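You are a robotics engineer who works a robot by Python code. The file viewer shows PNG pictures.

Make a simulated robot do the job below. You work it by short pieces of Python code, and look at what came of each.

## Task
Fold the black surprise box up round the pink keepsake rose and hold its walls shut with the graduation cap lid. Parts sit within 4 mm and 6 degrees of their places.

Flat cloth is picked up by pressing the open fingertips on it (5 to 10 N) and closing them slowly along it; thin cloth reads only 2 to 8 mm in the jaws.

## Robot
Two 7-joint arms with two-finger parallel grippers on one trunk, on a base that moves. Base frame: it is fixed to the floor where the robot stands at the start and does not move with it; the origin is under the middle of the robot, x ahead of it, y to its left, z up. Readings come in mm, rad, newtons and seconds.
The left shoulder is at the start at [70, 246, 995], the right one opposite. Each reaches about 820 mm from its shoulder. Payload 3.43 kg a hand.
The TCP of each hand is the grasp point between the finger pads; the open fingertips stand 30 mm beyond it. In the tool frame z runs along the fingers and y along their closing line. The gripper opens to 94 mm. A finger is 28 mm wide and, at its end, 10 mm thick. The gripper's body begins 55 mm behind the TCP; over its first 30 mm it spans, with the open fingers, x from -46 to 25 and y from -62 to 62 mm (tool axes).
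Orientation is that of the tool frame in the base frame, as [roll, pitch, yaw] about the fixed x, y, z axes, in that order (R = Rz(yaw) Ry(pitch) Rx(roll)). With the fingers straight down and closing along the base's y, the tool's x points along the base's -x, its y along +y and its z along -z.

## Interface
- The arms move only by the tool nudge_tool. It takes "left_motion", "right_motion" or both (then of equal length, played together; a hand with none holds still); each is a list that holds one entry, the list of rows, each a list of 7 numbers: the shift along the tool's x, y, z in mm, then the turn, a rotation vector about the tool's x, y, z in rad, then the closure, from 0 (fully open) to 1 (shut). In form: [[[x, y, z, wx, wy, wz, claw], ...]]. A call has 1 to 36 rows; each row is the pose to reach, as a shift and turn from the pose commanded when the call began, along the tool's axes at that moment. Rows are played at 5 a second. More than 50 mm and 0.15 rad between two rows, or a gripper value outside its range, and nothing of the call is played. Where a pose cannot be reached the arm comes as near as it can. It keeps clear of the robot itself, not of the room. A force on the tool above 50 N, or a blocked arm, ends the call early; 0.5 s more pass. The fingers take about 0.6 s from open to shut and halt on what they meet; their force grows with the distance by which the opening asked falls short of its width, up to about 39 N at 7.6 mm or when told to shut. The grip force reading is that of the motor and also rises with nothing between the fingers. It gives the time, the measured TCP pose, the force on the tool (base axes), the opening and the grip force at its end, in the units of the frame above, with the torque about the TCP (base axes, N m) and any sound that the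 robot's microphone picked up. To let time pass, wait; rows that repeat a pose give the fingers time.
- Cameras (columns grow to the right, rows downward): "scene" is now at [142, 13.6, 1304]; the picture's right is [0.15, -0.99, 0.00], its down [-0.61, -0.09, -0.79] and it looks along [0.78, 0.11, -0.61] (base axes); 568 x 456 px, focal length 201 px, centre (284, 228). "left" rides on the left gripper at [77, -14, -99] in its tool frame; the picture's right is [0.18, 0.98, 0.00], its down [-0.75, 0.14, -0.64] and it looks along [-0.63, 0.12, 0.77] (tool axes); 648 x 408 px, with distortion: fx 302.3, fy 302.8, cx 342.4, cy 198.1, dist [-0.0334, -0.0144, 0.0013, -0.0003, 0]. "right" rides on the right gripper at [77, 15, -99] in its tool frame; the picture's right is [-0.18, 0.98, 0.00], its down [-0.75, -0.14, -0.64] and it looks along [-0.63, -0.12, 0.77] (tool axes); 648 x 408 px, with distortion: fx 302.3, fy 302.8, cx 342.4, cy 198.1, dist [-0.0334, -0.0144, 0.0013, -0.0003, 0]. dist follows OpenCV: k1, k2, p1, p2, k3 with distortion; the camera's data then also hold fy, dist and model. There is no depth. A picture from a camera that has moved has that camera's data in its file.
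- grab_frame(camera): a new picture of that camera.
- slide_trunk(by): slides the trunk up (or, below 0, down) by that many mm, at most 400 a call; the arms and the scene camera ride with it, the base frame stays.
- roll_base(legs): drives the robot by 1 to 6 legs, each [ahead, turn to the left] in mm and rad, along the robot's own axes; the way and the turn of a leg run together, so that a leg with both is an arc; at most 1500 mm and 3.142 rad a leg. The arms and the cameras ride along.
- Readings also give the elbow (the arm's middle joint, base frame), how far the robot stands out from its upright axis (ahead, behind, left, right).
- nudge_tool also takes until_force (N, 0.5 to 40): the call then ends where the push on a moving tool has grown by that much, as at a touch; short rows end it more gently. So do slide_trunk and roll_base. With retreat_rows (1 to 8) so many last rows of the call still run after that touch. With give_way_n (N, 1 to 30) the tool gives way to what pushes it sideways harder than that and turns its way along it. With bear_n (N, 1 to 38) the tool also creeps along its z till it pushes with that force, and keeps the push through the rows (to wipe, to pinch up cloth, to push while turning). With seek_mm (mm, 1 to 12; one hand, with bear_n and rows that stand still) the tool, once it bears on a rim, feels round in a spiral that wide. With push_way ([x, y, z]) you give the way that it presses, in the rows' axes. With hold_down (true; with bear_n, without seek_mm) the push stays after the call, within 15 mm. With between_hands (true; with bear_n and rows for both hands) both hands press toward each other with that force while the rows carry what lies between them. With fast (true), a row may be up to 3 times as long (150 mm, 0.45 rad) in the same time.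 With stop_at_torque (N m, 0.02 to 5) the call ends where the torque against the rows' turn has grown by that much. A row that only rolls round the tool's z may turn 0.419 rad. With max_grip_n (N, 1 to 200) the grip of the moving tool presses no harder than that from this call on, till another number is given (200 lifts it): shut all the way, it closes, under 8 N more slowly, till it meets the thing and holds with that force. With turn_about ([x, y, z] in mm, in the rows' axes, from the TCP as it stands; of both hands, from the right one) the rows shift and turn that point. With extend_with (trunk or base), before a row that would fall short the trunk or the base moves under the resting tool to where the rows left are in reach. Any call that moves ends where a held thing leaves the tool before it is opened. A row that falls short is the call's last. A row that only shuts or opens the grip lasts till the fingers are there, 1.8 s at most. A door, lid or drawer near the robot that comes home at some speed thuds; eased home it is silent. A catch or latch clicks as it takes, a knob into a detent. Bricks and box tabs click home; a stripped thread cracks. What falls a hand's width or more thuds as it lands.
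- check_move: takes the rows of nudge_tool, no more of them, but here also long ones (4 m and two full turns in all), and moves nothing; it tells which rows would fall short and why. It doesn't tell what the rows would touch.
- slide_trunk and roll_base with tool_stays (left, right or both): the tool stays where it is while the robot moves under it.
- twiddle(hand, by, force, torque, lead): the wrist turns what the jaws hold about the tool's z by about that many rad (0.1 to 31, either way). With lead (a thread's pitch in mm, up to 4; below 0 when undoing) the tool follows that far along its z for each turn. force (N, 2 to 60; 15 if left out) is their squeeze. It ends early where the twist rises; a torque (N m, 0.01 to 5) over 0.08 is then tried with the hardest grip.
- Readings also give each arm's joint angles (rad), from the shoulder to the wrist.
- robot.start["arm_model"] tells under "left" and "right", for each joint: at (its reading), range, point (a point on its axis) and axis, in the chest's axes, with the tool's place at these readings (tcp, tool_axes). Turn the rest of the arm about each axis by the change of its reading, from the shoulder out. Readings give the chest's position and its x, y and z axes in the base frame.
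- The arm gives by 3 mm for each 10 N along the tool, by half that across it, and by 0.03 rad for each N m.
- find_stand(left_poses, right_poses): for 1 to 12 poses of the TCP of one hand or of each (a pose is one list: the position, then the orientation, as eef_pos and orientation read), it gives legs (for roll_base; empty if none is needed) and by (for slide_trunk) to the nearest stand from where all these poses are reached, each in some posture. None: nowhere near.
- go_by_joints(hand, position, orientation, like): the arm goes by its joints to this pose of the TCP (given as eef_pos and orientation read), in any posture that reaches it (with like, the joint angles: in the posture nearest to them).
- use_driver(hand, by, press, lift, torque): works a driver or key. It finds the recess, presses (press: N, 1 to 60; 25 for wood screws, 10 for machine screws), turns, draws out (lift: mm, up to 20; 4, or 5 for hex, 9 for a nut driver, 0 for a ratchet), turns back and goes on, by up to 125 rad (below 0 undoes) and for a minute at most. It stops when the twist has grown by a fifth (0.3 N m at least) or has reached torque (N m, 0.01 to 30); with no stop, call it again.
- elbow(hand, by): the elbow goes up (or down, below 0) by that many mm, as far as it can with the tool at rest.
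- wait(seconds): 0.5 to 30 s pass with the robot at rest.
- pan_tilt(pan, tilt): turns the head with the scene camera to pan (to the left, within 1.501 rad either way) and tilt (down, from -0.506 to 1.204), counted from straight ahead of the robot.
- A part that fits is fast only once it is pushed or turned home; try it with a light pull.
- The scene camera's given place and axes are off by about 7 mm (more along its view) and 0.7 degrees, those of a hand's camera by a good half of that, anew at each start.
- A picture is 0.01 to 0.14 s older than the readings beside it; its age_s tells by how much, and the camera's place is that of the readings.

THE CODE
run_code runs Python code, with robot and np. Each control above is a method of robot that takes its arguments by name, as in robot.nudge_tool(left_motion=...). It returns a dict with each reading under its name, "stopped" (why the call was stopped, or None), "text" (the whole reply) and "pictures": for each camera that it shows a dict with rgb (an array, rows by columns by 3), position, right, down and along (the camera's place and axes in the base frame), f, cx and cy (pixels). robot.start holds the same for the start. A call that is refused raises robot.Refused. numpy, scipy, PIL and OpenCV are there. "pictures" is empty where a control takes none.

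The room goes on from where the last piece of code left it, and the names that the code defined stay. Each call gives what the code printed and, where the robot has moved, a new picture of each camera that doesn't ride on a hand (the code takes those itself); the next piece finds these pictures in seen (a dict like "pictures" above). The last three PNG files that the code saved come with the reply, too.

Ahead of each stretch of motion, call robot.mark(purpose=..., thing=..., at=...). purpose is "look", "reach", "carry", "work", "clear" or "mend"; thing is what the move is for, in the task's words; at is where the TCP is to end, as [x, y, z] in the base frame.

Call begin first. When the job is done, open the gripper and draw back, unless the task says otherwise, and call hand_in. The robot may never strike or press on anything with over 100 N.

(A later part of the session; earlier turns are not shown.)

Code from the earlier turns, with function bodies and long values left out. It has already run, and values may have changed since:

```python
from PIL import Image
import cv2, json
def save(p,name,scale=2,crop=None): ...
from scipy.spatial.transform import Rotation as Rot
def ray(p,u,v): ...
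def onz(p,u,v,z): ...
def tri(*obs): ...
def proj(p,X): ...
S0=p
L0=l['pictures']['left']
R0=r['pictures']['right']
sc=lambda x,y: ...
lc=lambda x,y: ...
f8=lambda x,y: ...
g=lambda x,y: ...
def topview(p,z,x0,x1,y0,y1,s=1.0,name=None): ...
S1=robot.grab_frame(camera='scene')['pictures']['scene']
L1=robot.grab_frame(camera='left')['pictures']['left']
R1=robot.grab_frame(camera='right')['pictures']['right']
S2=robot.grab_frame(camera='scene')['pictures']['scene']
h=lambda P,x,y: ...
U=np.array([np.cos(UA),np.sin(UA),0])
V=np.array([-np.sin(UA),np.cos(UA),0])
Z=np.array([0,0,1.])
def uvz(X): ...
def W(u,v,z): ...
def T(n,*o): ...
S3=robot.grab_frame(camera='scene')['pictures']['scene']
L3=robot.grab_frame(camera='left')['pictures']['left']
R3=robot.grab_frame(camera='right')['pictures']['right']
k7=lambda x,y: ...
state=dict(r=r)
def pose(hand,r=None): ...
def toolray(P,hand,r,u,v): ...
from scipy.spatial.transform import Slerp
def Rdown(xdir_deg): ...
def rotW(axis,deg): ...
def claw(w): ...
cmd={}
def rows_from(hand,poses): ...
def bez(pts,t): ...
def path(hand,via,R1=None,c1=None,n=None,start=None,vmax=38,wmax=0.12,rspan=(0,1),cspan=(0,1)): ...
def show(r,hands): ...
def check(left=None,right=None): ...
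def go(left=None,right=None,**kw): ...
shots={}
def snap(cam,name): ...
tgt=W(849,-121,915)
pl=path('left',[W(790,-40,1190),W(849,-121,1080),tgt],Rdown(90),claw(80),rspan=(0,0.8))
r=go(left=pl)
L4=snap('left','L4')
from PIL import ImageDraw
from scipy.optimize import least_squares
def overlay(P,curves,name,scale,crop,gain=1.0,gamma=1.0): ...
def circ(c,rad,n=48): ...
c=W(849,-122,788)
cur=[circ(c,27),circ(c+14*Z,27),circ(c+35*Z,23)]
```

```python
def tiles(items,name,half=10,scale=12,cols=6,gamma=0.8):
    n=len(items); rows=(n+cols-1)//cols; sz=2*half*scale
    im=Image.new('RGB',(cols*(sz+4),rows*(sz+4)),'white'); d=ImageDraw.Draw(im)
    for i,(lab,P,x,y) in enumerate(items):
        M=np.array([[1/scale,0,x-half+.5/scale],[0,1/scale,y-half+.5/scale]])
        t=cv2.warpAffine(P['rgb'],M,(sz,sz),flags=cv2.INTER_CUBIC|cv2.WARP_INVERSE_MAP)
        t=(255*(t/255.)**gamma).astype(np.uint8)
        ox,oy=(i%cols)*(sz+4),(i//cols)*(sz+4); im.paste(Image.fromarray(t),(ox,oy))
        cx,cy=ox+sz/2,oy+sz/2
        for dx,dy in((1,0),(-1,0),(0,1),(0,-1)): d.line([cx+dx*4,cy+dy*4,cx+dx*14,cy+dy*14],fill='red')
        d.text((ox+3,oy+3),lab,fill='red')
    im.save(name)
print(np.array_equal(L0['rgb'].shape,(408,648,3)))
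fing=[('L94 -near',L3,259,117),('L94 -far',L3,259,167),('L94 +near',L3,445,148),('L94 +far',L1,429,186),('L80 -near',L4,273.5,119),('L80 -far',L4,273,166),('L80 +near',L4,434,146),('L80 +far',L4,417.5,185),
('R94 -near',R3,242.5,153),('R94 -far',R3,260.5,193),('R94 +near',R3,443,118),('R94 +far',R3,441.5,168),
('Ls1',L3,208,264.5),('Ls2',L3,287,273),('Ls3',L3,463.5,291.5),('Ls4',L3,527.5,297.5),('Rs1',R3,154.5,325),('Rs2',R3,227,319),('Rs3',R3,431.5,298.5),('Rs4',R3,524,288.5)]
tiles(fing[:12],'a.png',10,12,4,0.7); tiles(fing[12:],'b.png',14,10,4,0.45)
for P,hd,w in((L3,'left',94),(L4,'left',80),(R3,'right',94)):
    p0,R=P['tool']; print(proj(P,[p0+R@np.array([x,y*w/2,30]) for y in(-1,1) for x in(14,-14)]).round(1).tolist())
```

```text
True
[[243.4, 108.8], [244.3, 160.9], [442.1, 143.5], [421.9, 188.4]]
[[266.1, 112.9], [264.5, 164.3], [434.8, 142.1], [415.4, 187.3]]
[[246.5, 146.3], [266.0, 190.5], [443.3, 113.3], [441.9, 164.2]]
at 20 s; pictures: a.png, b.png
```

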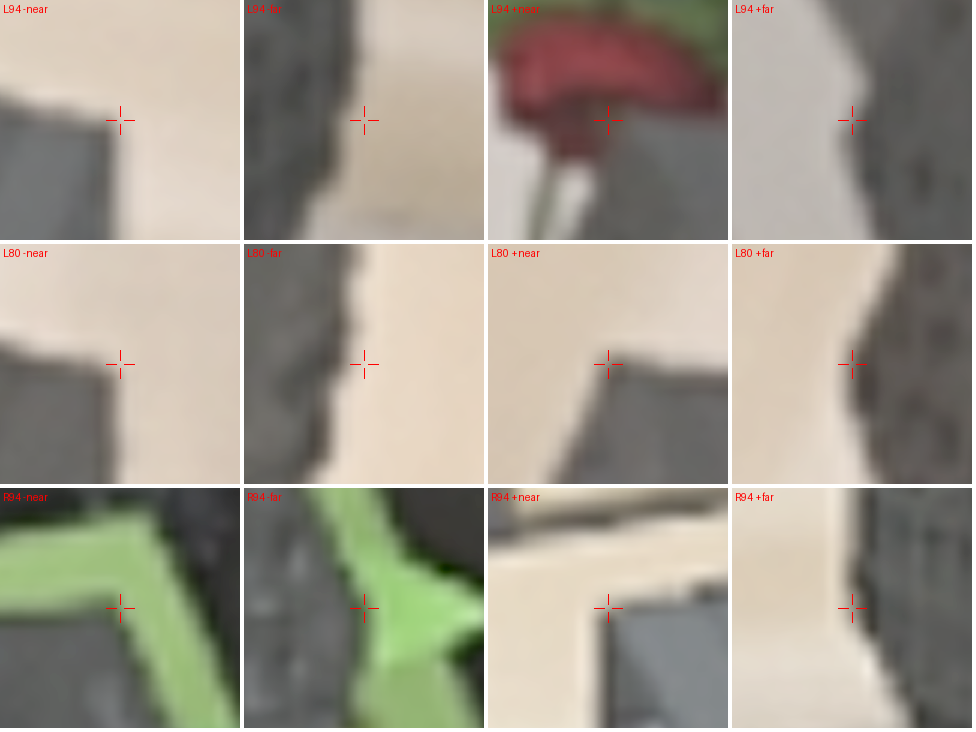

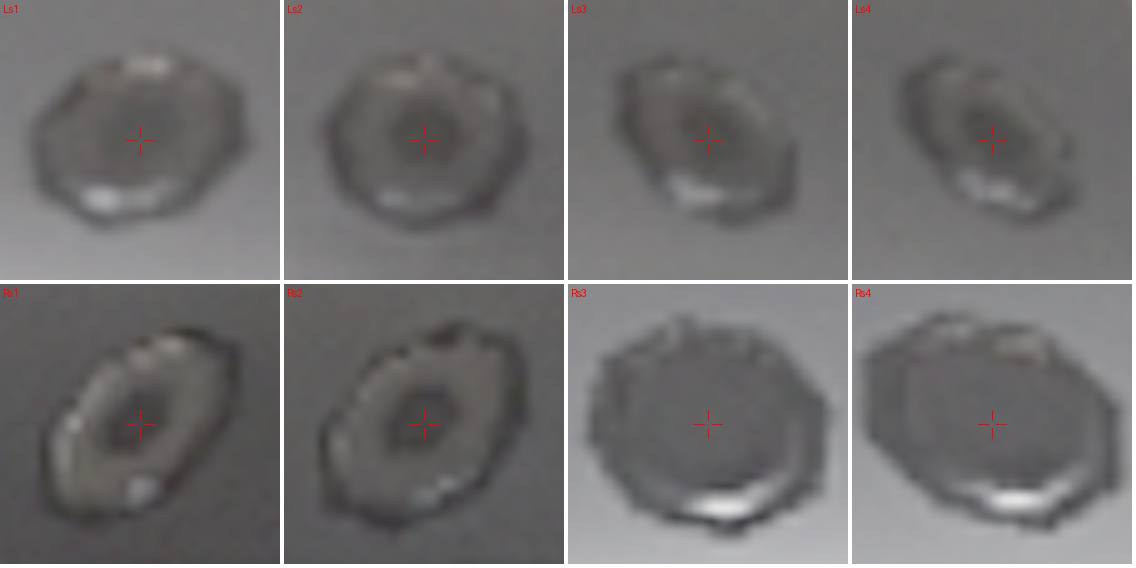

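```python
NOM={}
def nominal(P,cam):
    Rc=np.stack([P['right'],P['down'],P['along']],1); return np.array(P['position'],float),Rot.from_matrix(Rc).as_matrix()
for n_,P_,c_ in (('S0',S0,'scene'),('S1',S1,'scene'),('S2',S2,'scene'),('S3',S3,'scene'),('L0',L0,'left'),('L1',L1,'left'),('R0',R0,'right'),('R1',R1,'right')):
    P_['cam']=c_; shots[n_]=P_
CAL={c:np.zeros(6) for c in ('scene','left','right')}
def fix(P,cal=None):
    cal=CAL[P['cam']] if cal is None else cal
    o,Rc=nominal(P,P['cam']); o=o+Rc@cal[:3]; Rc=Rc@Rot.from_rotvec(cal[3:]).as_matrix()
    Q=dict(P); Q.update(position=o,right=Rc[:,0],down=Rc[:,1],along=Rc[:,2]); return Q
H=lambda x,y:(x/2-.5,y/2-.5)
K7=lambda x,y:(325+x/7-.5,y/7-.5)
K8=lambda x,y:(10+x/8-.5,170+y/8-.5)
K6=lambda x,y:(40+x/6-.5,y/6-.5)
OBS={
'Nr':{'R3':K7(361,151),'L1':K8(98,208)},
'Nl':{'R3':K7(738,80),'L1':K8(246,113),'S1':H(629,517)},
'Ln':{'R3':K7(1111,416),'L1':K8(697,234),'L3':H(27,50),'S3':H(541,580),'S1':H(580,503),'S2':H(459,287)},
'Lf':{'R3':K7(1079,738),'L1':K8(930,421),'L3':H(56,145),'S3':H(543,543),'S1':H(566,485),'S2':H(437,268)},
'Fl':{'R3':K7(741,1078),'L1':K8(952,667),'L3':H(9,226),'S3':H(586,508),'S1':H(580,457),'S2':H(442,231)},
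'Fr':{'R3':K7(462,1121),'L1':K8(797,729),'S3':H(624,508),'S1':H(604,450),'S2':H(466,217)},
'Rf':{'R3':K7(114,904),'L1':K8(420,641),'S3':H(673,543)},
'Rn':{'R3':K7(54,607),'L1':K8(202,483),'S3':H(679,580)},
'capA':{'L0':K6(686,918),'L1':H(430,169),'S3':H(280,626),'S1':H(403,596),'S2':H(305,431)},
'capB':{'L0':K6(71,325),'L1':H(312,25),'S3':H(250,707),'S1':H(418,649),'S2':H(344,470)},
'capC':{'L0':K6(1198,594),'L1':H(553,90),'S3':H(204,632),'S1':H(335,623),'S2':H(244,478)},
'capD':{'S3':H(158,717),'S1':H(342,685),'S2':H(284,521)},
'btn':{'L0':K6(621,459),'L1':H(432,57),'S3':H(221,668),'S1':H(376,635),'S2':H(293,471)},
'spool':{'L0':H(772,202),'L1':H(742,94),'L3':H(868,125),'S3':H(155,597),'S1':H(259,626),'S2':H(158,506)},
'brd':{'L0':H(627,355),'L1':H(643,218),'L3':H(704,173),'S3':H(249,568),'S1':H(332,581),'S2':H(214,443)},
'mini1':{'L3':H(401,115),'L1':H(356,345)},
'mini2':{'L3':H(310,101),'L1':H(310,368)},
'rose':{'L3':(155+342/12-.5,70+470/12-.5),'L4':(280+480/9-.5,50+650/9-.5),'R3':(605+640/16-.5,65+520/16-.5)},
'hole':{'L0':H(64,411),'L1':H(236,257),'L4':H(118,309)},
'hole2':{'L0':H(144,365),'L1':H(307,216),'L4':H(31,73)},
'stem':{'L0':H(166,437),'L1':H(308,281),'L4':H(205,216)},
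}
items=[(k+' '+s,shots[s],*uv) for k,o in OBS.items() for s,uv in o.items()]
print(len(items))
tiles(items[:48],'a.png',7,10,8); tiles(items[48:],'b.png',7,10,8)
```

```text
85
at 20 s; pictures: a.png, b.png
```

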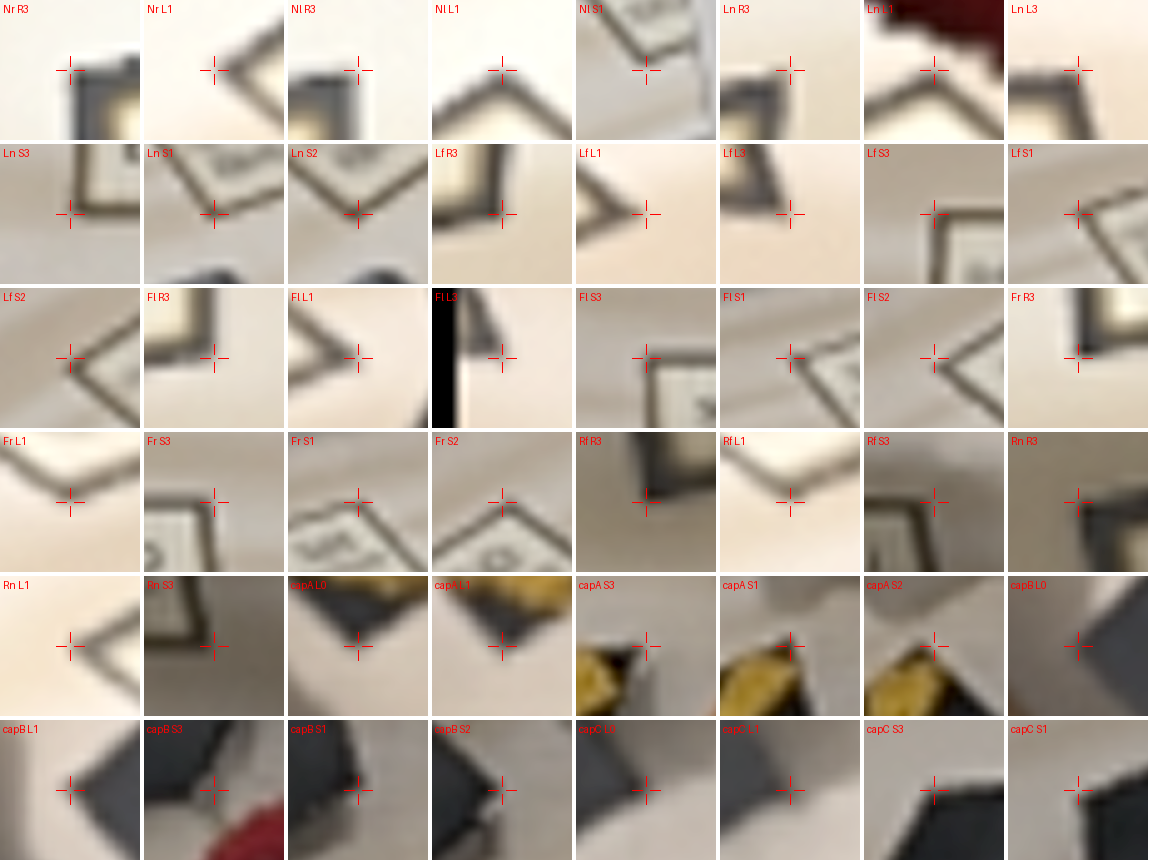

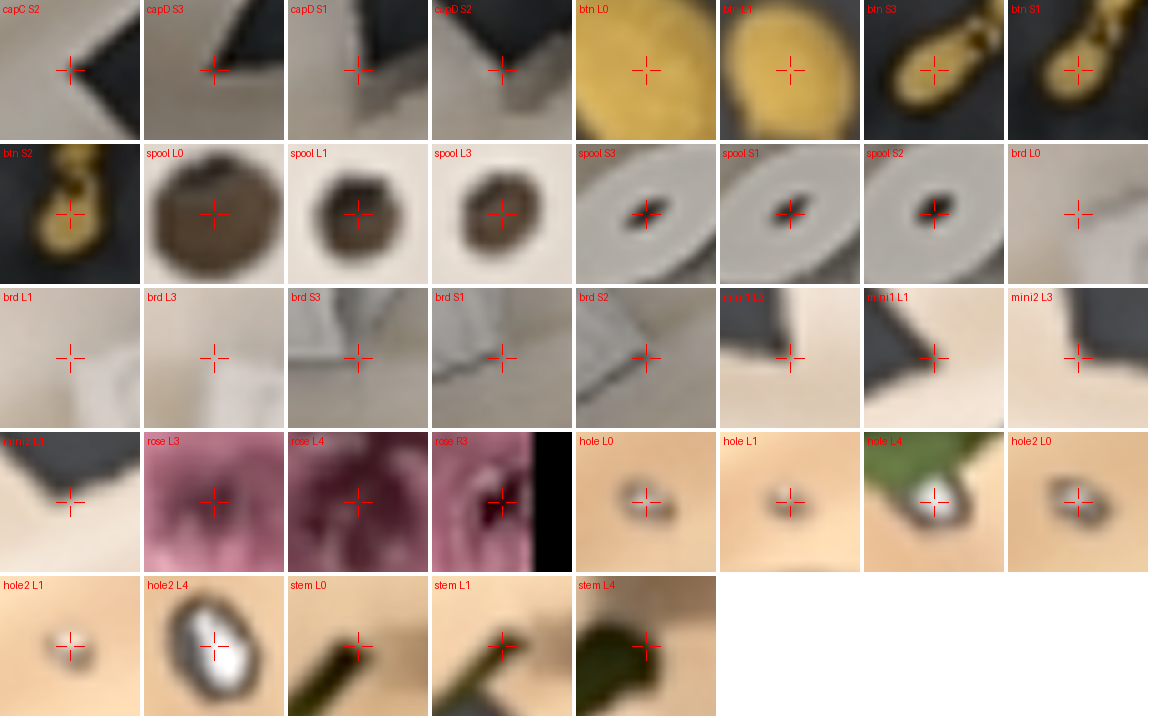

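```python
FING=[('L3',94,+1,-1,258.4,117.8,1),('L3',94,+1,+1,445.3,147.6,.7),('L1',94,-1,+1,428.5,186.5,.4),('L4',79.9,+1,-1,272.9,119.6,1),('L4',79.9,+1,+1,433.8,145.4,1),('L4',79.9,-1,+1,417.2,186,.4),
('R3',94,+1,-1,242.4,152.6,1),('R3',94,+1,+1,442.4,118.2,1),('R3',94,-1,-1,260.8,193.5,.4),('R3',94,-1,+1,441.2,167,.4)]
SCR=[('L3',-1,1,208,264.3),('L3',-1,0,287.2,273.1),('L3',1,0,463.3,291.6),('L3',1,1,527.1,297.5),('R3',-1,1,154.5,325.2),('R3',-1,0,227,319.2),('R3',1,0,431.5,298.7),('R3',1,1,524,288.3)]
shots['L1']['tool']=None
FING[2]=('L3',)+FING[2][1:]
def BA(OBS,verbose=True):
    keys=list(OBS); X0=np.array([tri(*[(fix(shots[s]),*uv) for s,uv in OBS[k].items()])[0] for k in keys])
    cams=['scene','left','right']
    x0=np.r_[np.concatenate([CAL[c] for c in cams]),13.5,25,-62,17,33,X0.ravel()]
    def res(x,det=False):
        cal={c:x[6*i:6*i+6] for i,c in enumerate(cams)}; xw,xs,zs,a,b=x[18:23]; X=x[23:].reshape(-1,3)
        F={s:fix(P,cal[P['cam']]) for s,P in shots.items()}; out=[]; lab=[]
        for k,Xk in zip(keys,X):
            for s,uv in OBS[k].items():
                out.append((proj(F[s],Xk)[0]-uv)/0.6); lab.append((k,s))
        for s,w,sx,sy,u,v,wt in FING:
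            p0,R=shots[s]['tool']; out.append(wt*(proj(F[s],p0+R@np.array([sx*xw,sy*w/2,30]))[0]-(u,v))/0.6); lab.append(('fing',s,sx,sy))
        for s,sy,o,u,v in SCR:
            p0,R=shots[s]['tool']; out.append((proj(F[s],p0+R@np.array([xs,sy*(b if o else a),zs]))[0]-(u,v))/0.6); lab.append(('scr',s,sy,o))
        if det: return out,lab
        pr=np.concatenate([cal[c]/np.array([6,6,10,.012,.012,.012]) for c in cams])
        return np.r_[np.concatenate(out),pr,(xw-13.5)/1.0]
    sol=least_squares(res,x0,loss='soft_l1',x_scale='jac')
    for i,c in enumerate(cams): CAL[c]=sol.x[6*i:6*i+6]; print(c,CAL[c][:3].round(1),np.rad2deg(CAL[c][3:]).round(2))
    print(sol.x[18:23].round(1))
    out,lab=res(sol.x,True); print('rms px',0.6*np.sqrt(np.mean(np.square(out))))
    print([(l,(0.6*o).round(1).tolist()) for o,l in zip(out,lab) if np.linalg.norm(o)*.6>1.2])
    PT={k:X for k,X in zip(keys,sol.x[23:].reshape(-1,3))}
    if verbose:
        for k in keys: print(k,uvz(PT[k]))
    return PT
PT=BA(OBS)
```

```text
scene [ 7.7 -2.2  0.7] [-0.57 -0.02  0.01]
left [ -2.9  -0.1 -10.6] [-0.08 -0.37  0.52]
right [ 0.5 -0.7  0.1] [ 0.61 -0.07  0.14]
[ 13.5  27.8 -67.   20.2  36.9]
rms px 0.7101802126209266
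[(('capB', 'S3'), [-2.2, 1.5]), (('capB', 'S1'), [1.1, -0.5]), (('brd', 'L1'), [1.2, 0.2]), (('hole', 'L4'), [0.3, -1.2]), (('stem', 'L1'), [1.1, -0.9]), (('fing', 'L3', 1, 1), [-2.1, -0.4]), (('fing', 'L3', -1, 1), [-1.6, 0.3]), (('fing', 'L4', 1, -1), [6.1, 1.0]), (('fing', 'L4', 1, 1), [1.7, 0.3]), (('fing', 'R3', 1, -1), [3.9, -0.5]), (('fing', 'R3', -1, -1), [1.7, 0.3])]
Nr [ 653.4 -578.2  798. ]
Nl [ 654.1 -496.6  798.5]
Ln [ 741.  -411.2  798.4]
Lf [ 822.3 -412.3  796.6]
Fl [ 907.9 -500.6  797. ]
Fr [ 907.3 -580.7  796.3]
Rf [ 819.9 -667.2  797.2]
Rn [ 738.8 -665.5  797.5]
capA [652.8  11.5 823.3]
capB [534.2   2.8 824. ]
capC [644.7 130.8 823.7]
capD [527.4 123.2 824.4]
btn [589.   67.1 827.9]
spool [705.6 254.7 820.7]
brd [769.4 140.7 799.4]
mini1 [705.6 -36.4 967.8]
mini2 [707.8 -87.1 961.1]
rose [ 839.6 -129.9  830.5]
hole [ 636.8 -189.7  831. ]
hole2 [ 637.2 -102.7  831.5]
stem [ 682.4 -146.7  829.3]
at 20 s; pictures: none, as the robot has not moved
```

```python
for s in ('L3','L4','R3'):
    P=shots[s]; p0,R=P['tool']; o,Rc=nominal(P,0); print(s,(R.T@(o-p0)).round(2),np.rad2deg(Rot.from_matrix(R.T@Rc).as_rotvec()).round(2))
p0,R=pose('left',robot.start); o,Rc=nominal(L0,0); print((R.T@(o-p0)).round(2),np.rad2deg(Rot.from_matrix(R.T@Rc).as_rotvec()).round(2))
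p0,R=pose('right',robot.start); o,Rc=nominal(R0,0); print((R.T@(o-p0)).round(2),np.rad2deg(Rot.from_matrix(R.T@Rc).as_rotvec()).round(2))
g_=robot.grab_frame(camera='right'); print(g_.keys()); print(g_['pictures']['right']['position'],R3['position'])
print(state['r']['text'])
```

```text
L3 [ 76.79 -13.92 -98.19] [-33.28 -27.58  75.77]
L4 [ 76.66 -16.96 -97.95] [-33.26 -27.58  75.9 ]
R3 [ 79.23  12.63 -98.66] [-29.05 -34.92  95.93]
[ 77.5  -14.99 -97.16] [-33.28 -27.59  76.  ]
[ 77.98  14.48 -99.72] [-28.91 -34.99  96.  ]
dict_keys(['stopped', 'text', 'taken', 'pictures'])
[ 814.6 -185.2 1321.8] [ 814.2 -185.6 1321.9]
time_s: 19.8
left_eef_pos: [769.4, 383.8, 915.3]
left_orientation: [-3.137, -0.001, 2.179]
left_contact_force: [-0.1, 0.5, -0.2]
left_moment: [-0.02, 0.0, -0.03]
left_grip_width: 79.9
left_gripper_force: 0.0
left_joint angles: [2.112, 0.215, -0.007, 1.293, 0.106, -0.951, -1.393]
left_elbow: [566.4, 216.6, 1313.9]
right_eef_pos: [887.3, -151.1, 1223.1]
right_orientation: [3.14, 0.001, -2.547]
right_contact_force: [0.3, 0.3, 0.0]
right_moment: [0.01, 0.04, -0.02]
right_grip_width: 93.9
right_gripper_force: 0.1
right_joint angles: [2.923, 0.654, 0.721, 1.99, -0.091, -1.761, 1.361]
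right_elbow: [815.5, -481.1, 1426.0]
left joints allow a turn about the tool's z of: [2.094, -4.887]
trunk travel left (down, up): [-774.0, 66.0]
robot x, y, heading: [470.2, -223.4, 0.592]
stands out: [645.0, 272.0, 440.0, 484.0]
chest position: [468.6, -224.6, 1194.0]
chest axes: [[0.8287, 0.5597, -0.0003], [-0.5597, 0.8287, -0.0001], [0.0002, 0.0002, 1.0]]
head pan, tilt: [0.002, 0.801]
at 20 s; pictures: none, as the robot has not moved
```

```python
MNT={'left':(np.array([77,-14.4,-98.7]),Rot.from_rotvec(np.deg2rad([-33.28,-27.58,75.9])).as_matrix()),
     'right':(np.array([77.3,14.6,-99.]),Rot.from_rotvec(np.deg2rad([-28.98,-34.95,95.96])).as_matrix())}
def toolcam(cam,cal=None):
    o,Rc=MNT[cam]; P={k:L0[k] for k in('f','fy','cx','cy','dist')}; P.update(cam=cam,position=o,right=Rc[:,0],down=Rc[:,1],along=Rc[:,2]); return fix(P,cal)
def toolof(P):
    o,Rc=nominal(P,0); m,Rm=MNT[P['cam']]; R=Rc@Rm.T; return o-R@m,R
DEV={}
def fixs(s,cal=None,dev=None):
    Q=fix(shots[s],cal); dev=DEV.get(s,np.zeros(6)) if dev is None else dev
    Rd=Rot.from_rotvec(dev[3:]).as_matrix(); Q['position']=Q['position']+dev[:3]
    for k in('right','down','along'): Q[k]=Rd@Q[k]
    return Q
def BA(OBS,verbose=True,extra=None):
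    keys=list(OBS); X0=np.array([tri(*[(fixs(s),*uv) for s,uv in OBS[k].items()])[0] for k in keys])
    cams=['scene','left','right']; ss=sorted({s for o in OBS.values() for s in o}); ns=len(ss)
    x0=np.r_[np.concatenate([CAL[c] for c in cams]),13.5,27,-66,20,37,np.zeros(6*ns),X0.ravel()]
    def res(x,det=False):
        cal={c:x[6*i:6*i+6] for i,c in enumerate(cams)}; xw,xs,zs,a,b=x[18:23]; dv=x[23:23+6*ns].reshape(-1,6); X=x[23+6*ns:].reshape(-1,3)
        out=[]; lab=[]
        for s,d in zip(ss,dv):
            idx=[i for i,k in enumerate(keys) if s in OBS[k]]
            e=(proj(fixs(s,cal[shots[s]['cam']],d),X[idx])-np.array([OBS[keys[i]][s] for i in idx]))/0.5
            out+=list(e); lab+=[(keys[i],s) for i in idx]
        TC={c:toolcam(c,cal[c]) for c in('left','right')}
        for s,w,sx,sy,u,v,wt in FING:
            out.append(wt*(proj(TC[shots[s]['cam']],[[sx*xw,sy*w/2,30]])[0]-(u,v))/0.5); lab.append(('fing',s,sx,sy))
        for s,sy,o,u,v in SCR:
            out.append((proj(TC[shots[s]['cam']],[[xs,sy*(b if o else a),zs]])[0]-(u,v))/0.5); lab.append(('scr',s,sy,o))
        if det: return out,lab
        pr=np.concatenate([cal[c]/np.array([6,6,10,.012,.012,.012]) for c in cams])
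        ex=extra(dict(zip(keys,X))) if extra else []
        return np.r_[np.concatenate(out),pr,(xw-13.5)/1.0,(dv/np.array([.8,.8,.8,.0015,.0015,.0015])).ravel(),ex]
    sol=least_squares(res,x0,loss='soft_l1',x_scale='jac',max_nfev=40)
    for i,c in enumerate(cams): CAL[c]=sol.x[6*i:6*i+6]; print(c,CAL[c][:3].round(1),np.rad2deg(CAL[c][3:]).round(2))
    for s,d in zip(ss,sol.x[23:23+6*ns].reshape(-1,6)): DEV[s]=d
    print(sol.x[18:23].round(1),{s:DEV[s][:3].round(1).tolist() for s in ss})
    out,lab=res(sol.x,True); print('rms px',0.5*np.sqrt(np.mean(np.square(out))))
    print([(l,(0.5*o).round(1).tolist()) for o,l in zip(out,lab) if np.linalg.norm(o)*.5>1.1])
    PT={k:X for k,X in zip(keys,sol.x[23+6*ns:].reshape(-1,3))}
    if verbose:
        for k in keys: print(k,uvz(PT[k]))
    return PT
PT=BA(OBS)
c=PT['rose'].copy(); c[2]=796
cur=[circ(c,28),circ(c+14*Z,28),circ(c+35*Z,25)]
overlay(fixs('L4'),cur,'a.png',8,(280,50,390,165)); overlay(fixs('L3'),cur,'b.png',12,(155,70,225,135))
print(uvz(toolof(L4)[0]))
```

```text
scene [ 5.6 -3.4  2.7] [-0.64  0.12 -0.03]
left [-3.2 -0.5 -6.9] [ 0.02 -0.49  0.44]
right [-1.2 -2.7  2.8] [0.46 0.13 0.11]
[ 13.   24.  -63.   20.9  38.1] {'L0': [0.2, -0.4, 0.5], 'L1': [-0.0, 0.7, 0.2], 'L3': [-0.3, -0.4, 0.0], 'L4': [-0.1, 0.6, -0.6], 'R3': [0.0, -0.0, -0.1], 'S1': [0.2, -0.3, -0.1], 'S2': [0.2, 0.1, -0.0], 'S3': [-0.3, -0.2, 0.1]}
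rms px 0.34635558315274906
[(('stem', 'L1'), [1.1, -0.9]), (('capB', 'S3'), [-1.9, 1.2])]
Nr [ 654.4 -578.9  796.4]
Nl [ 655.1 -497.5  796.8]
Ln [ 741.5 -411.9  797. ]
Lf [ 822.6 -412.9  795.5]
Fl [ 907.7 -500.9  796.3]
Fr [ 908.  -580.8  794.8]
Rf [ 820.8 -667.2  795.8]
Rn [ 739.7 -665.6  796. ]
capA [653.5  11.  822.9]
capB [535.6   2.2 823.7]
capC [645.5 129.7 823. ]
capD [527.6 121.1 825.5]
btn [590.1  66.2 827.3]
spool [706.  252.7 819.7]
brd [769.6 139.  798.1]
mini1 [707.1 -38.1 964.1]
mini2 [709.3 -89.  957.4]
rose [ 839.4 -130.3  828.8]
hole [ 638.  -190.2  829.4]
hole2 [ 638.6 -103.5  829.8]
stem [ 683.5 -147.1  827.8]
[ 848.7 -121.3  914.5]
at 20 s; pictures: a.png, b.png
```

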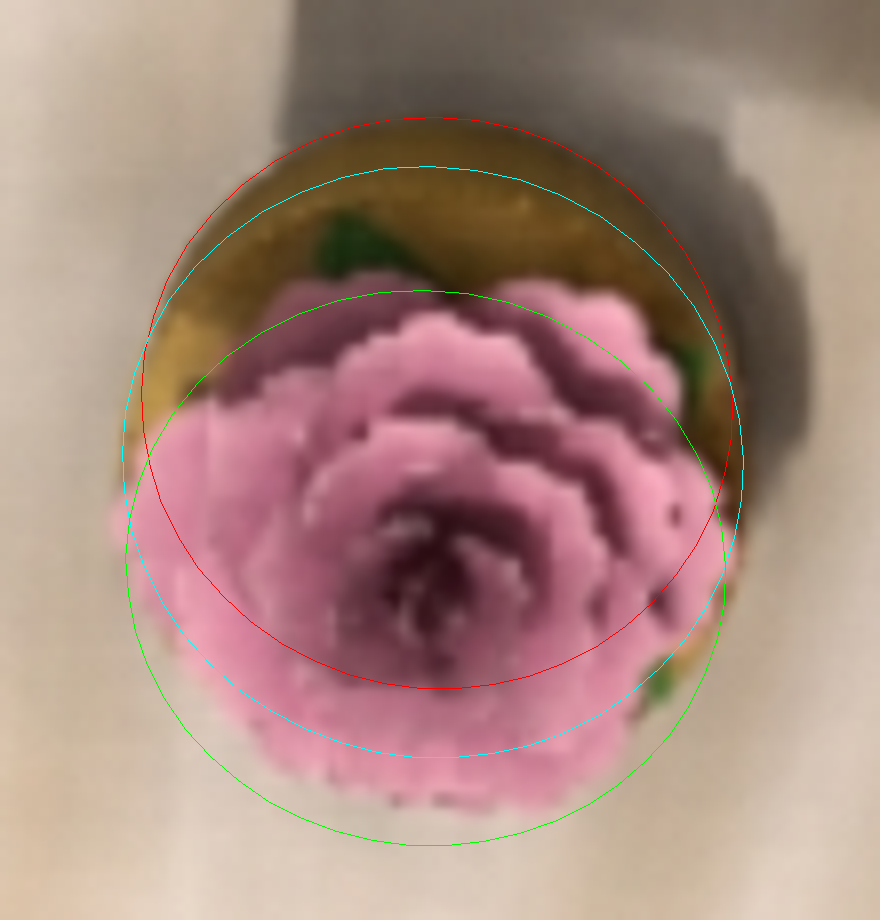

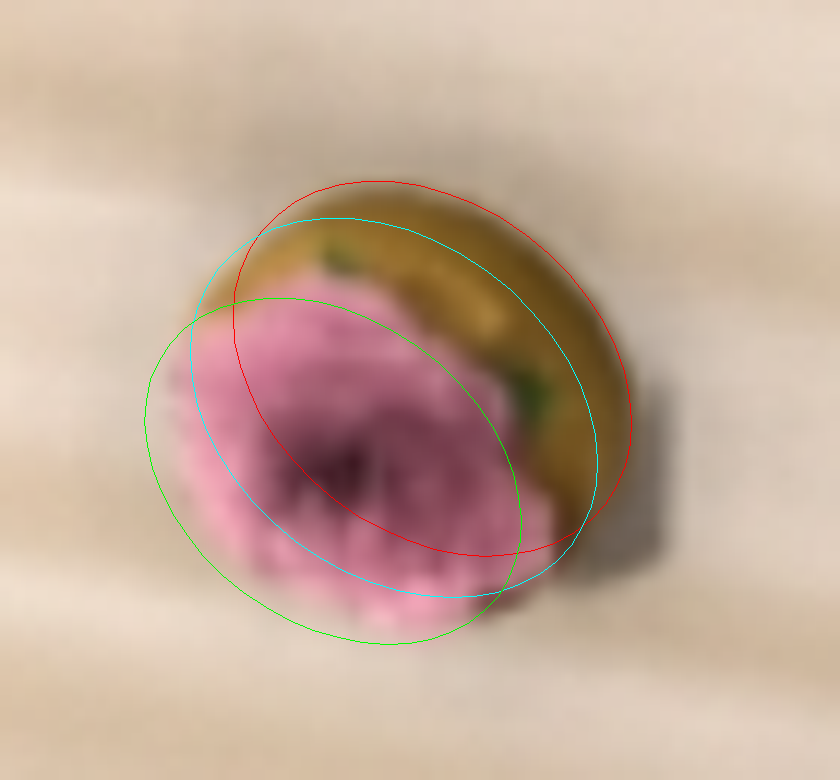

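```python
ZT=795.
tgt=W(839.6,-130,ZT+35)
robot.mark(purpose="reach",thing="pink keepsake rose",at=list(tgt))
pl=path('left',[W(839.6,-130,890),tgt],vmax=22)
pl=pl+[pl[-1]]+[(tgt,pl[-1][1],1.0)]
r=go(left=pl,max_grip_n=14)
L5=snap('left','L5'); print(uvz(toolof(L5)[0]))
p0,R=toolof(L5); c=p0.copy(); c[2]=ZT
overlay(fixs('L5'),[circ(c,28),circ(c+16*Z,28)],'a.png',4,(230,70,460,280))
```

```text
left uvz [ 840.8 -130.2  830.5] err [ 1.2 -0.2  0.5] rot err [ 0.02 -0.03  0.13] F [-0.3 -0.3  0.8] w 0.0 gf 0.3 elb [ 610.4 -145.3 1260.8] q [1.913, 0.206, 0.023, 1.23, 0.065, -0.794, -1.426]
stopped None ["left joints allow a turn about the tool's z of: [2.094, -4.887]"] chest z 1194.0 t 26.7
[ 839.8 -130.6  828. ]
at 27 s; pictures: scene, a.png
```

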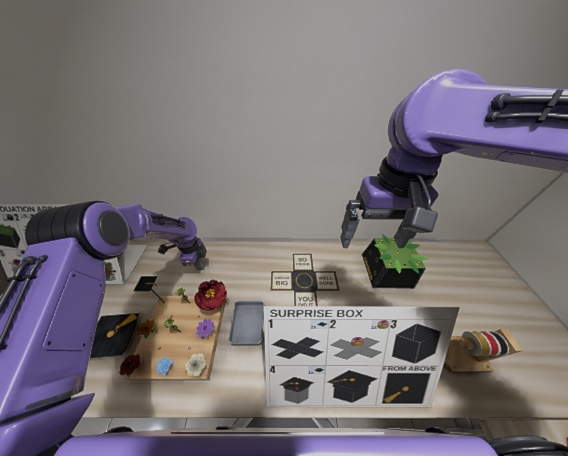

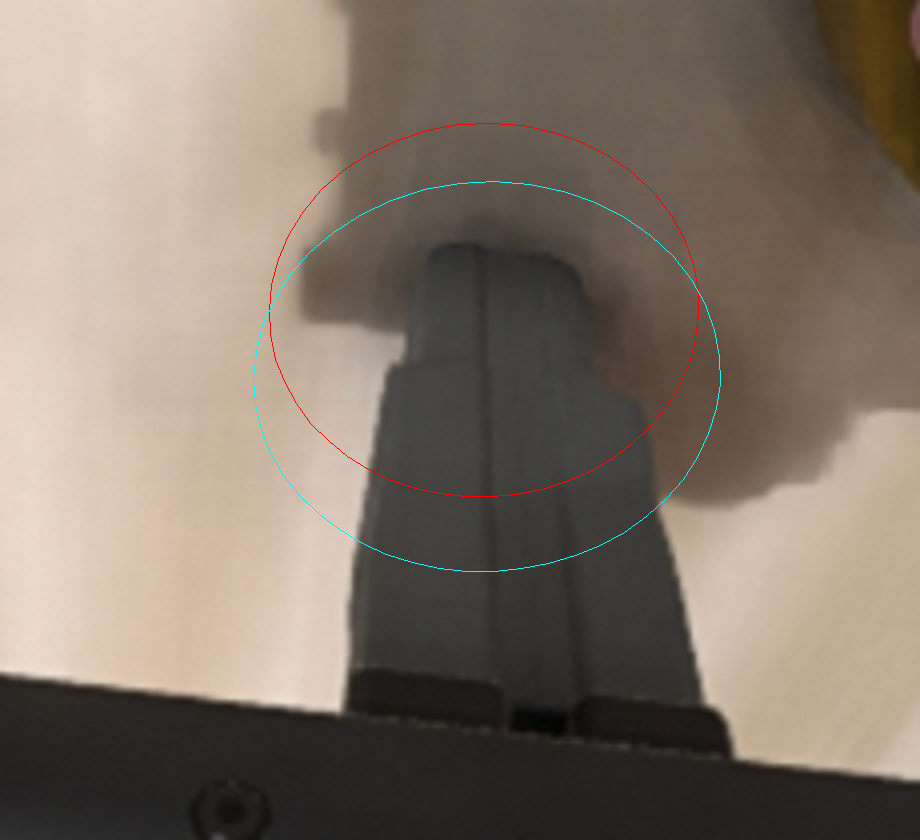

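```python
print(r['text'])
save(L5,'a.png',2); S5=snap('scene','S5'); save(S5,'b.png',10,(150,225,250,300)); R5=snap('right','R5'); save(R5,'c.png',10,(560,30,648,130))
```

```text
time_s: 26.7
left_eef_pos: [766.0, 370.3, 830.5]
left_orientation: [3.141, 0.0, 2.177]
left_contact_force: [-0.1, -0.4, 0.8]
left_mean force: [-0.05, 0.09, 0.76]
left_moment: [-0.02, 0.01, 0.0]
left_grip_width: 0.0
left_gripper_force: 0.3
left_joint angles: [1.913, 0.206, 0.023, 1.23, 0.065, -0.794, -1.426]
left_elbow: [584.9, 227.0, 1260.8]
right_eef_pos: [887.2, -151.2, 1223.1]
right_orientation: [3.14, 0.001, -2.547]
right_contact_force: [-0.4, -0.3, 0.8]
right_mean force: [-0.02, 0.02, 0.08]
right_moment: [0.0, 0.0, 0.01]
right_grip_width: 93.9
right_gripper_force: 0.0
right_joint angles: [2.923, 0.654, 0.719, 1.99, -0.091, -1.761, 1.361]
right_elbow: [815.5, -481.1, 1426.0]
left joints allow a turn about the tool's z of: [2.094, -4.887]
trunk travel left (down, up): [-774.0, 66.0]
robot x, y, heading: [470.2, -223.4, 0.592]
stands out: [631.0, 272.0, 431.0, 484.0]
chest position: [468.6, -224.7, 1194.0]
chest axes: [[0.8287, 0.5597, -0.0001], [-0.5597, 0.8287, 0.0], [0.0001, 0.0001, 1.0]]
head pan, tilt: [0.002, 0.801]
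at 27 s; pictures: a.png, b.png, c.png
```

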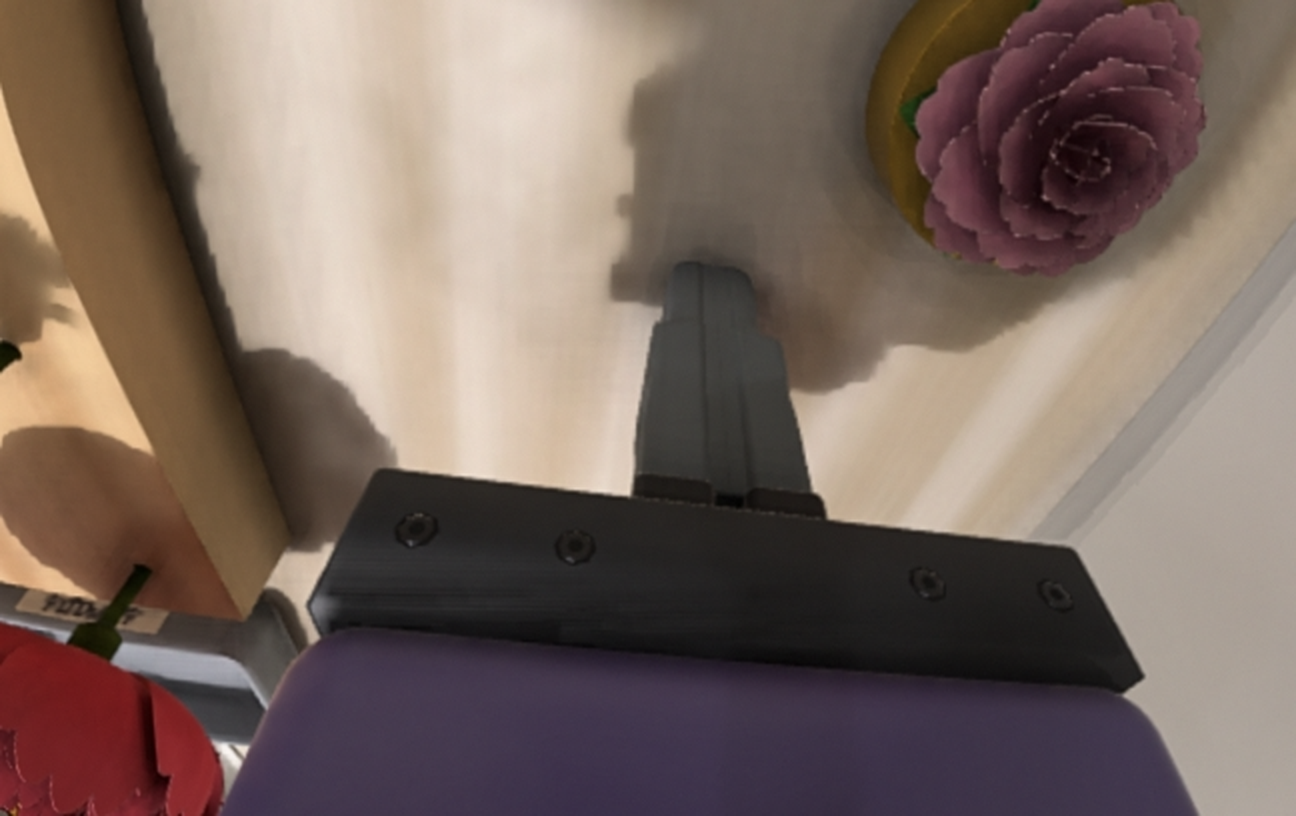

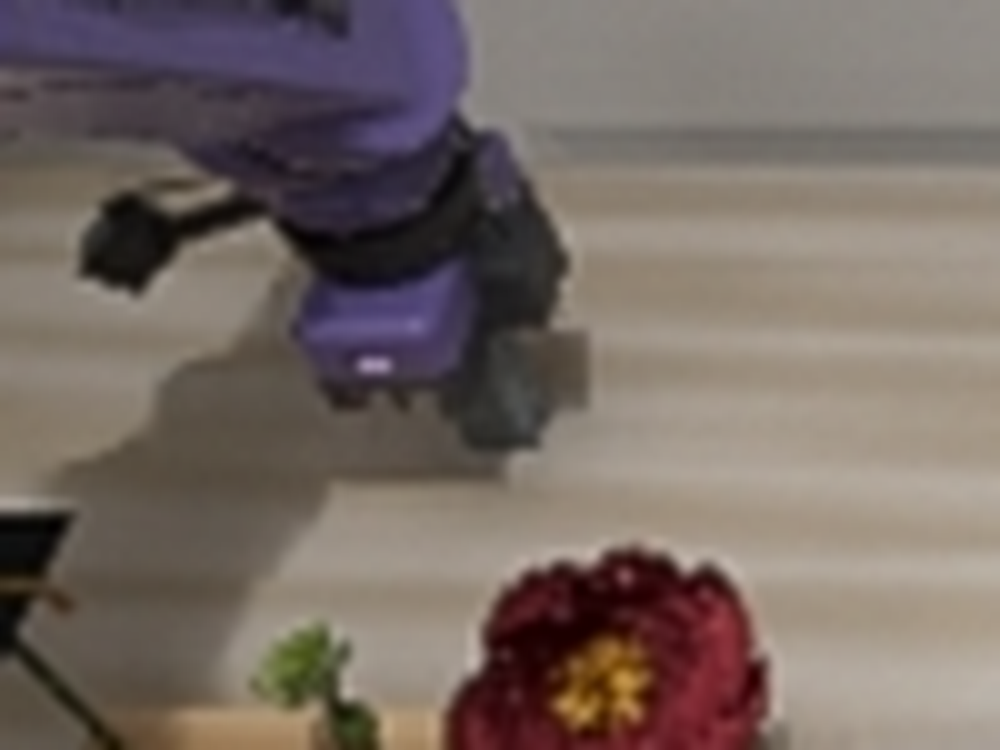

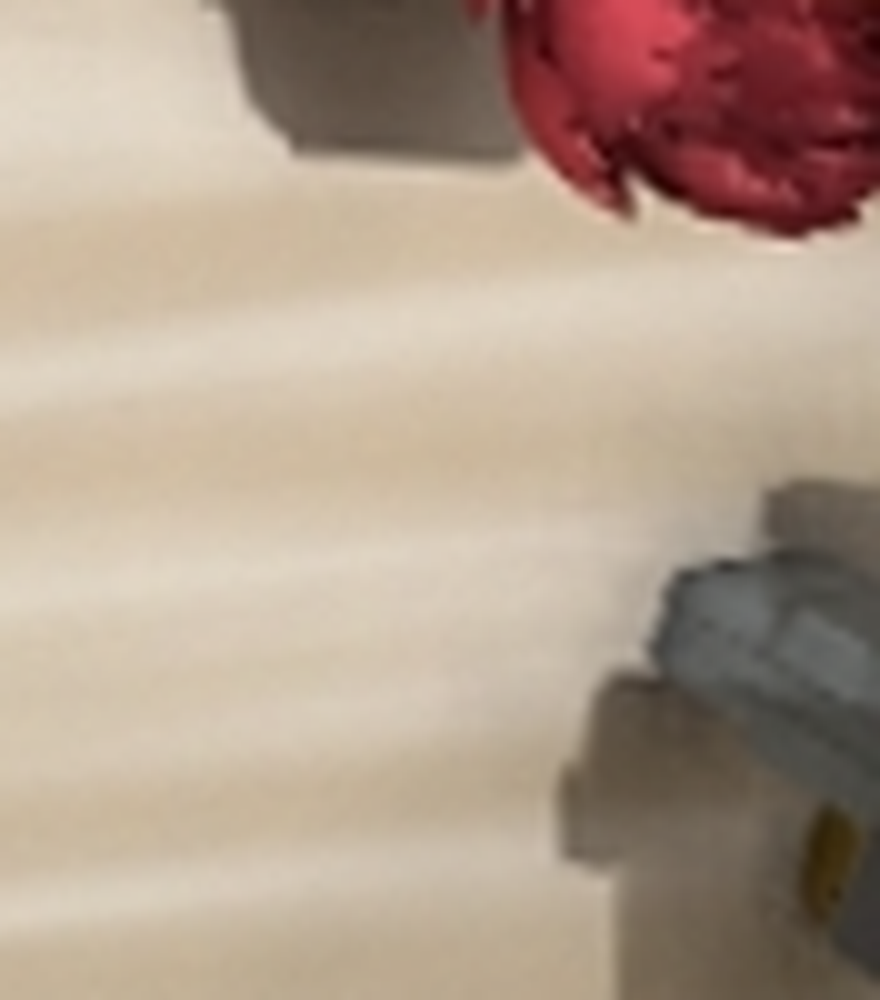

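```python
F5=fixs('L5'); F4=fixs('L4')
T('block bottom corner',(F5,*H(288,540)),(F4,*H(362,413)))
T('block top corner',(F5,*H(242,620)),(F4,*H(335,455)))
T('stem',(F5,*H(143,568)),(F4,*H(261,405)))
for z in (820,829,835): print(uvz(onz(F5,*H(1085,155),z)))
c=onz(F5,*H(1085,155),829); c[2]=ZT
overlay(F5,[circ(c,28),circ(c+8*Z,28),circ(c+16*Z,28)],'a.png',5,(410,0,620,160),gamma=0.7)
overlay(F4,[],'b.png',9,(280,50,390,165),gamma=0.6)
save(S0,'c.png',24,(205,208,235,235))
```

```text
block bottom corner [729.6 176.5 787.5] [0.9, 0.9] uvz [ 700.8 -269.   787.5]
block top corner [728.2 190.1 828.4] [0.7, 0.7] uvz [ 707.4 -257.   828.4]
stem [693.4 194.9 827.4] [0.5, 0.5] uvz [ 681.4 -233.3  827.4]
[899.6 -71.3 820. ]
[893.3 -69.6 829. ]
[889.  -68.4 835. ]
at 27 s; pictures: a.png, b.png, c.png
```

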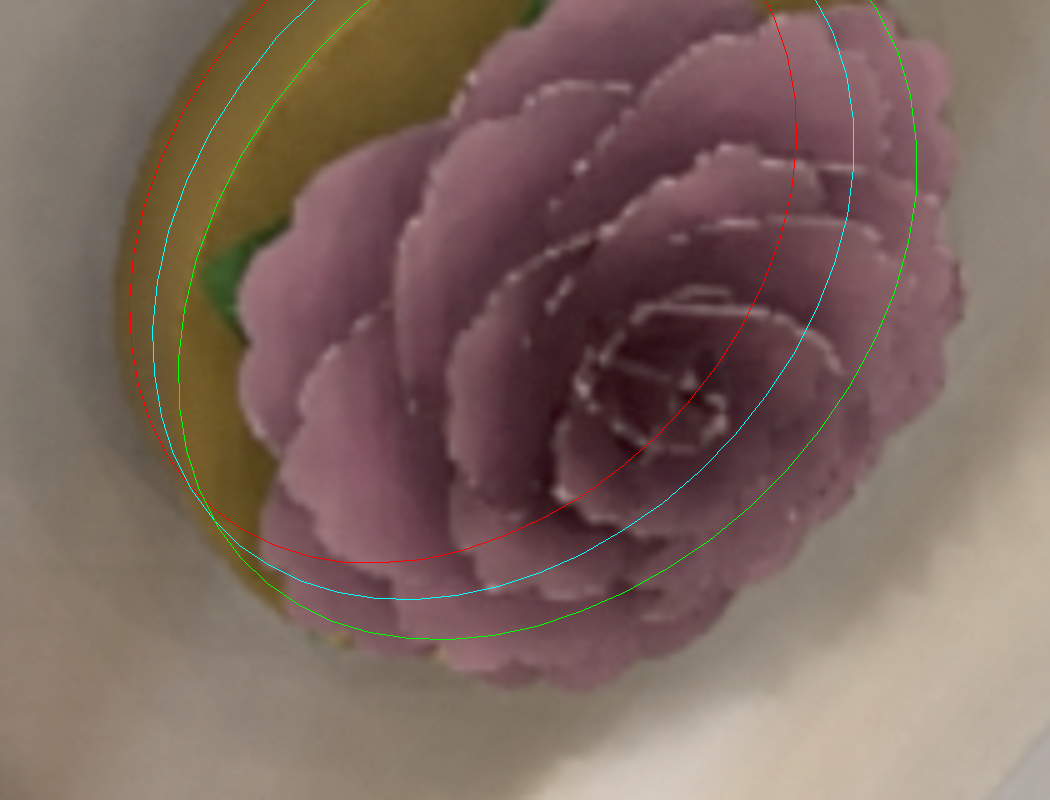

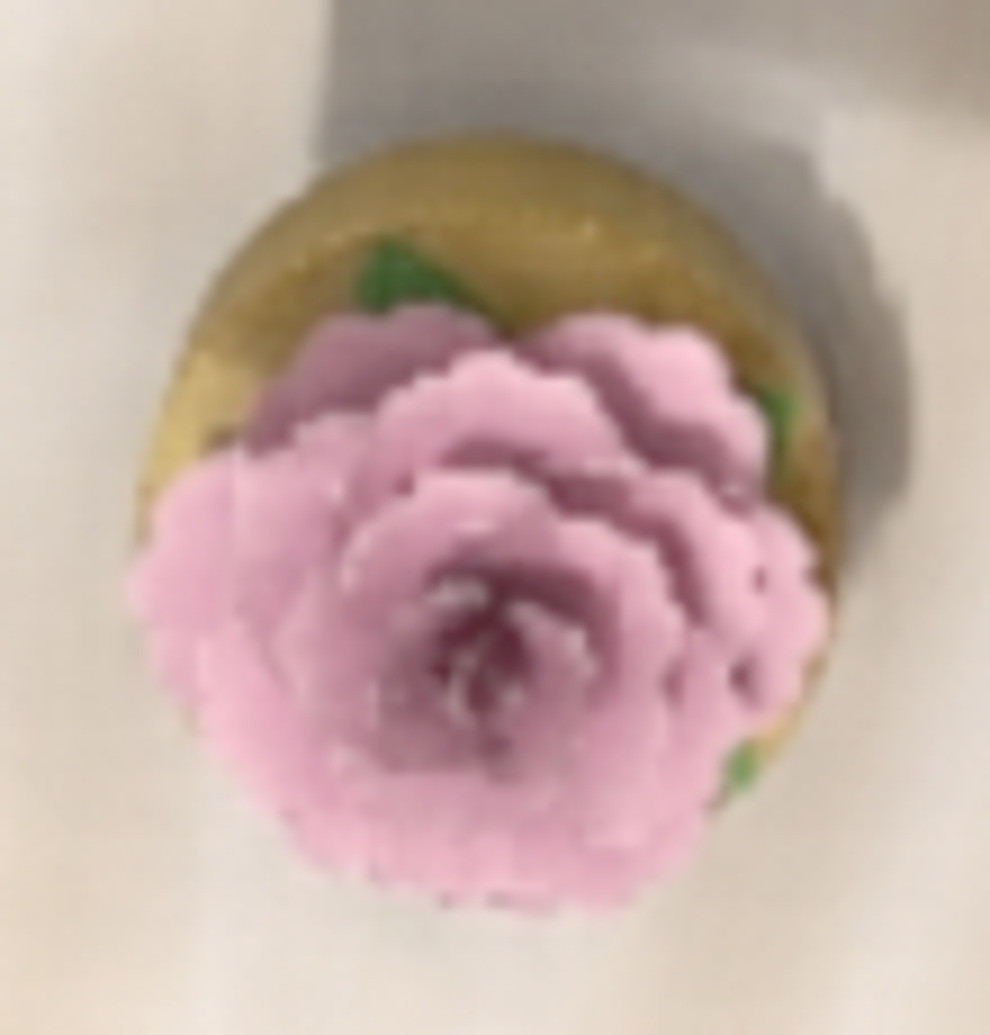

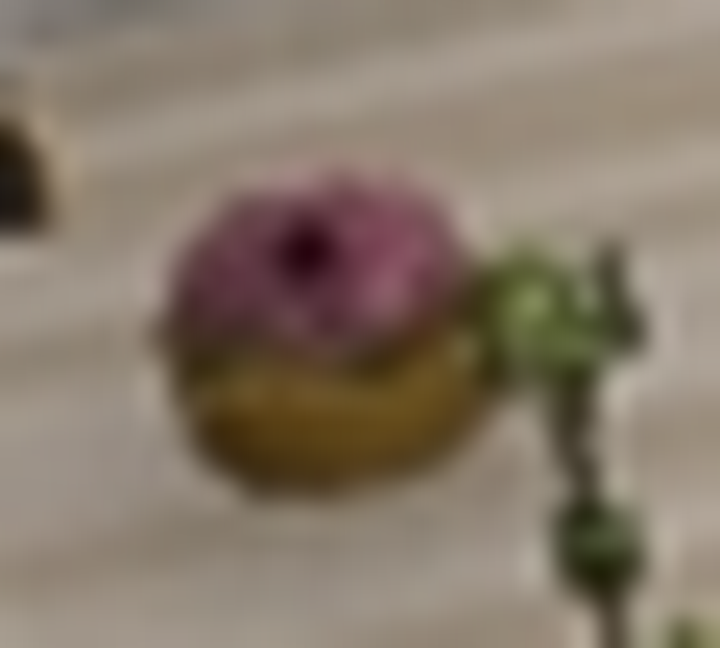

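```python
def ortho(P,z,u0,u1,v0,v1,s=2.0):
    us=np.arange(u1,u0,-1/s); vs=np.arange(v1,v0,-1/s)
    Vv,Uu=np.meshgrid(vs,us); X=Uu.reshape(-1,1)*U+Vv.reshape(-1,1)*V+z*Z
    uv=proj(P,X).reshape(*Uu.shape,2).astype(np.float32)
    return cv2.remap(P['rgb'],uv[...,0],uv[...,1],cv2.INTER_CUBIC)
def hp(im,s1,s2):
    g=np.log(im.astype(np.float32).mean(2)+5); return cv2.GaussianBlur(g,(0,0),s1)-cv2.GaussianBlur(g,(0,0),s2)
def sweep(a,b,box,s1=3,s2=16):
    out=[]
    for z in np.arange(778,806,1.):
        A=hp(ortho(fixs(a),z,*box),s1,s2); B=hp(ortho(fixs(b),z,*box),s1,s2); out.append((np.corrcoef(A.ravel(),B.ravel())[0,1],z))
    print(a,b,box,max(out))
sweep('L3','R3',(780,960,-370,-190)); sweep('L3','L4',(780,960,-330,-190)); sweep('R3','L4',(780,960,-330,-190)); sweep('L5','R3',(730,800,-260,-160));sweep('L5','L3',(730,800,-260,-160)); sweep('L1','R3',(780,960,-390,-290)); sweep('L0','L3',(660,740,20,120)); sweep('L0','L1',(560,740,140,200))
T('ring ctr',(fixs('R3'),*K7(579,673)),(fixs('L1'),*K8(541,450)),(fixs('S3'),*H(609,561)))
T('block br',(fixs('L3'),*H(487,58)),(fixs('L0'),*H(337,378)),(fixs('L1'),*H(436,240)))
T('green',(fixs('R3'),*H(531,212)),(fixs('L1'),*H(30,492)),(fixs('S3'),*H(746,574)))
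T('green2',(fixs('R3'),*H(580,350)),(fixs('L1'),*H(124,555)))
ims=[ortho(fixs(s),792,680,1000,-400,0,1.5) for s in('L3','L4','L5','R3')]
Image.fromarray(np.vstack([np.hstack(ims[:2]),np.hstack(ims[2:])])).save('a.png')
```

```text
L3 R3 (780, 960, -370, -190) (np.float64(0.5300117472655975), np.float64(805.0))
L3 L4 (780, 960, -330, -190) (np.float64(-0.005428906744014227), np.float64(778.0))
R3 L4 (780, 960, -330, -190) (np.float64(-0.0054062893444142895), np.float64(805.0))
L5 R3 (730, 800, -260, -160) (np.float64(0.033561807645343555), np.float64(786.0))
L5 L3 (730, 800, -260, -160) (np.float64(0.036886741727759145), np.float64(795.0))
L1 R3 (780, 960, -390, -290) (np.float64(0.05945126911173458), np.float64(798.0))
L0 L3 (660, 740, 20, 120) (np.float64(0.12163187537005794), np.float64(778.0))
L0 L1 (560, 740, 140, 200) (np.float64(-0.04559094123024218), np.float64(805.0))
ring ctr [ 9.488e+02 -8.000e-01  7.959e+02] [0.4, 1.0, 0.7] uvz [ 780.5 -539.4  795.9]
block br [604.  372.7 800. ] [1.9, 1.8, 1.1] uvz [708.8 -36.2 800. ]
green [1066.6 -225.6  797.7] [0.9, 0.6, 1.5] uvz [ 749.9 -791.4  797.7]
green2 [1191.5 -141.   797. ] [1.5, 1.5] uvz [ 900.7 -792.6  797. ]
at 27 s; pictures: a.png
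```

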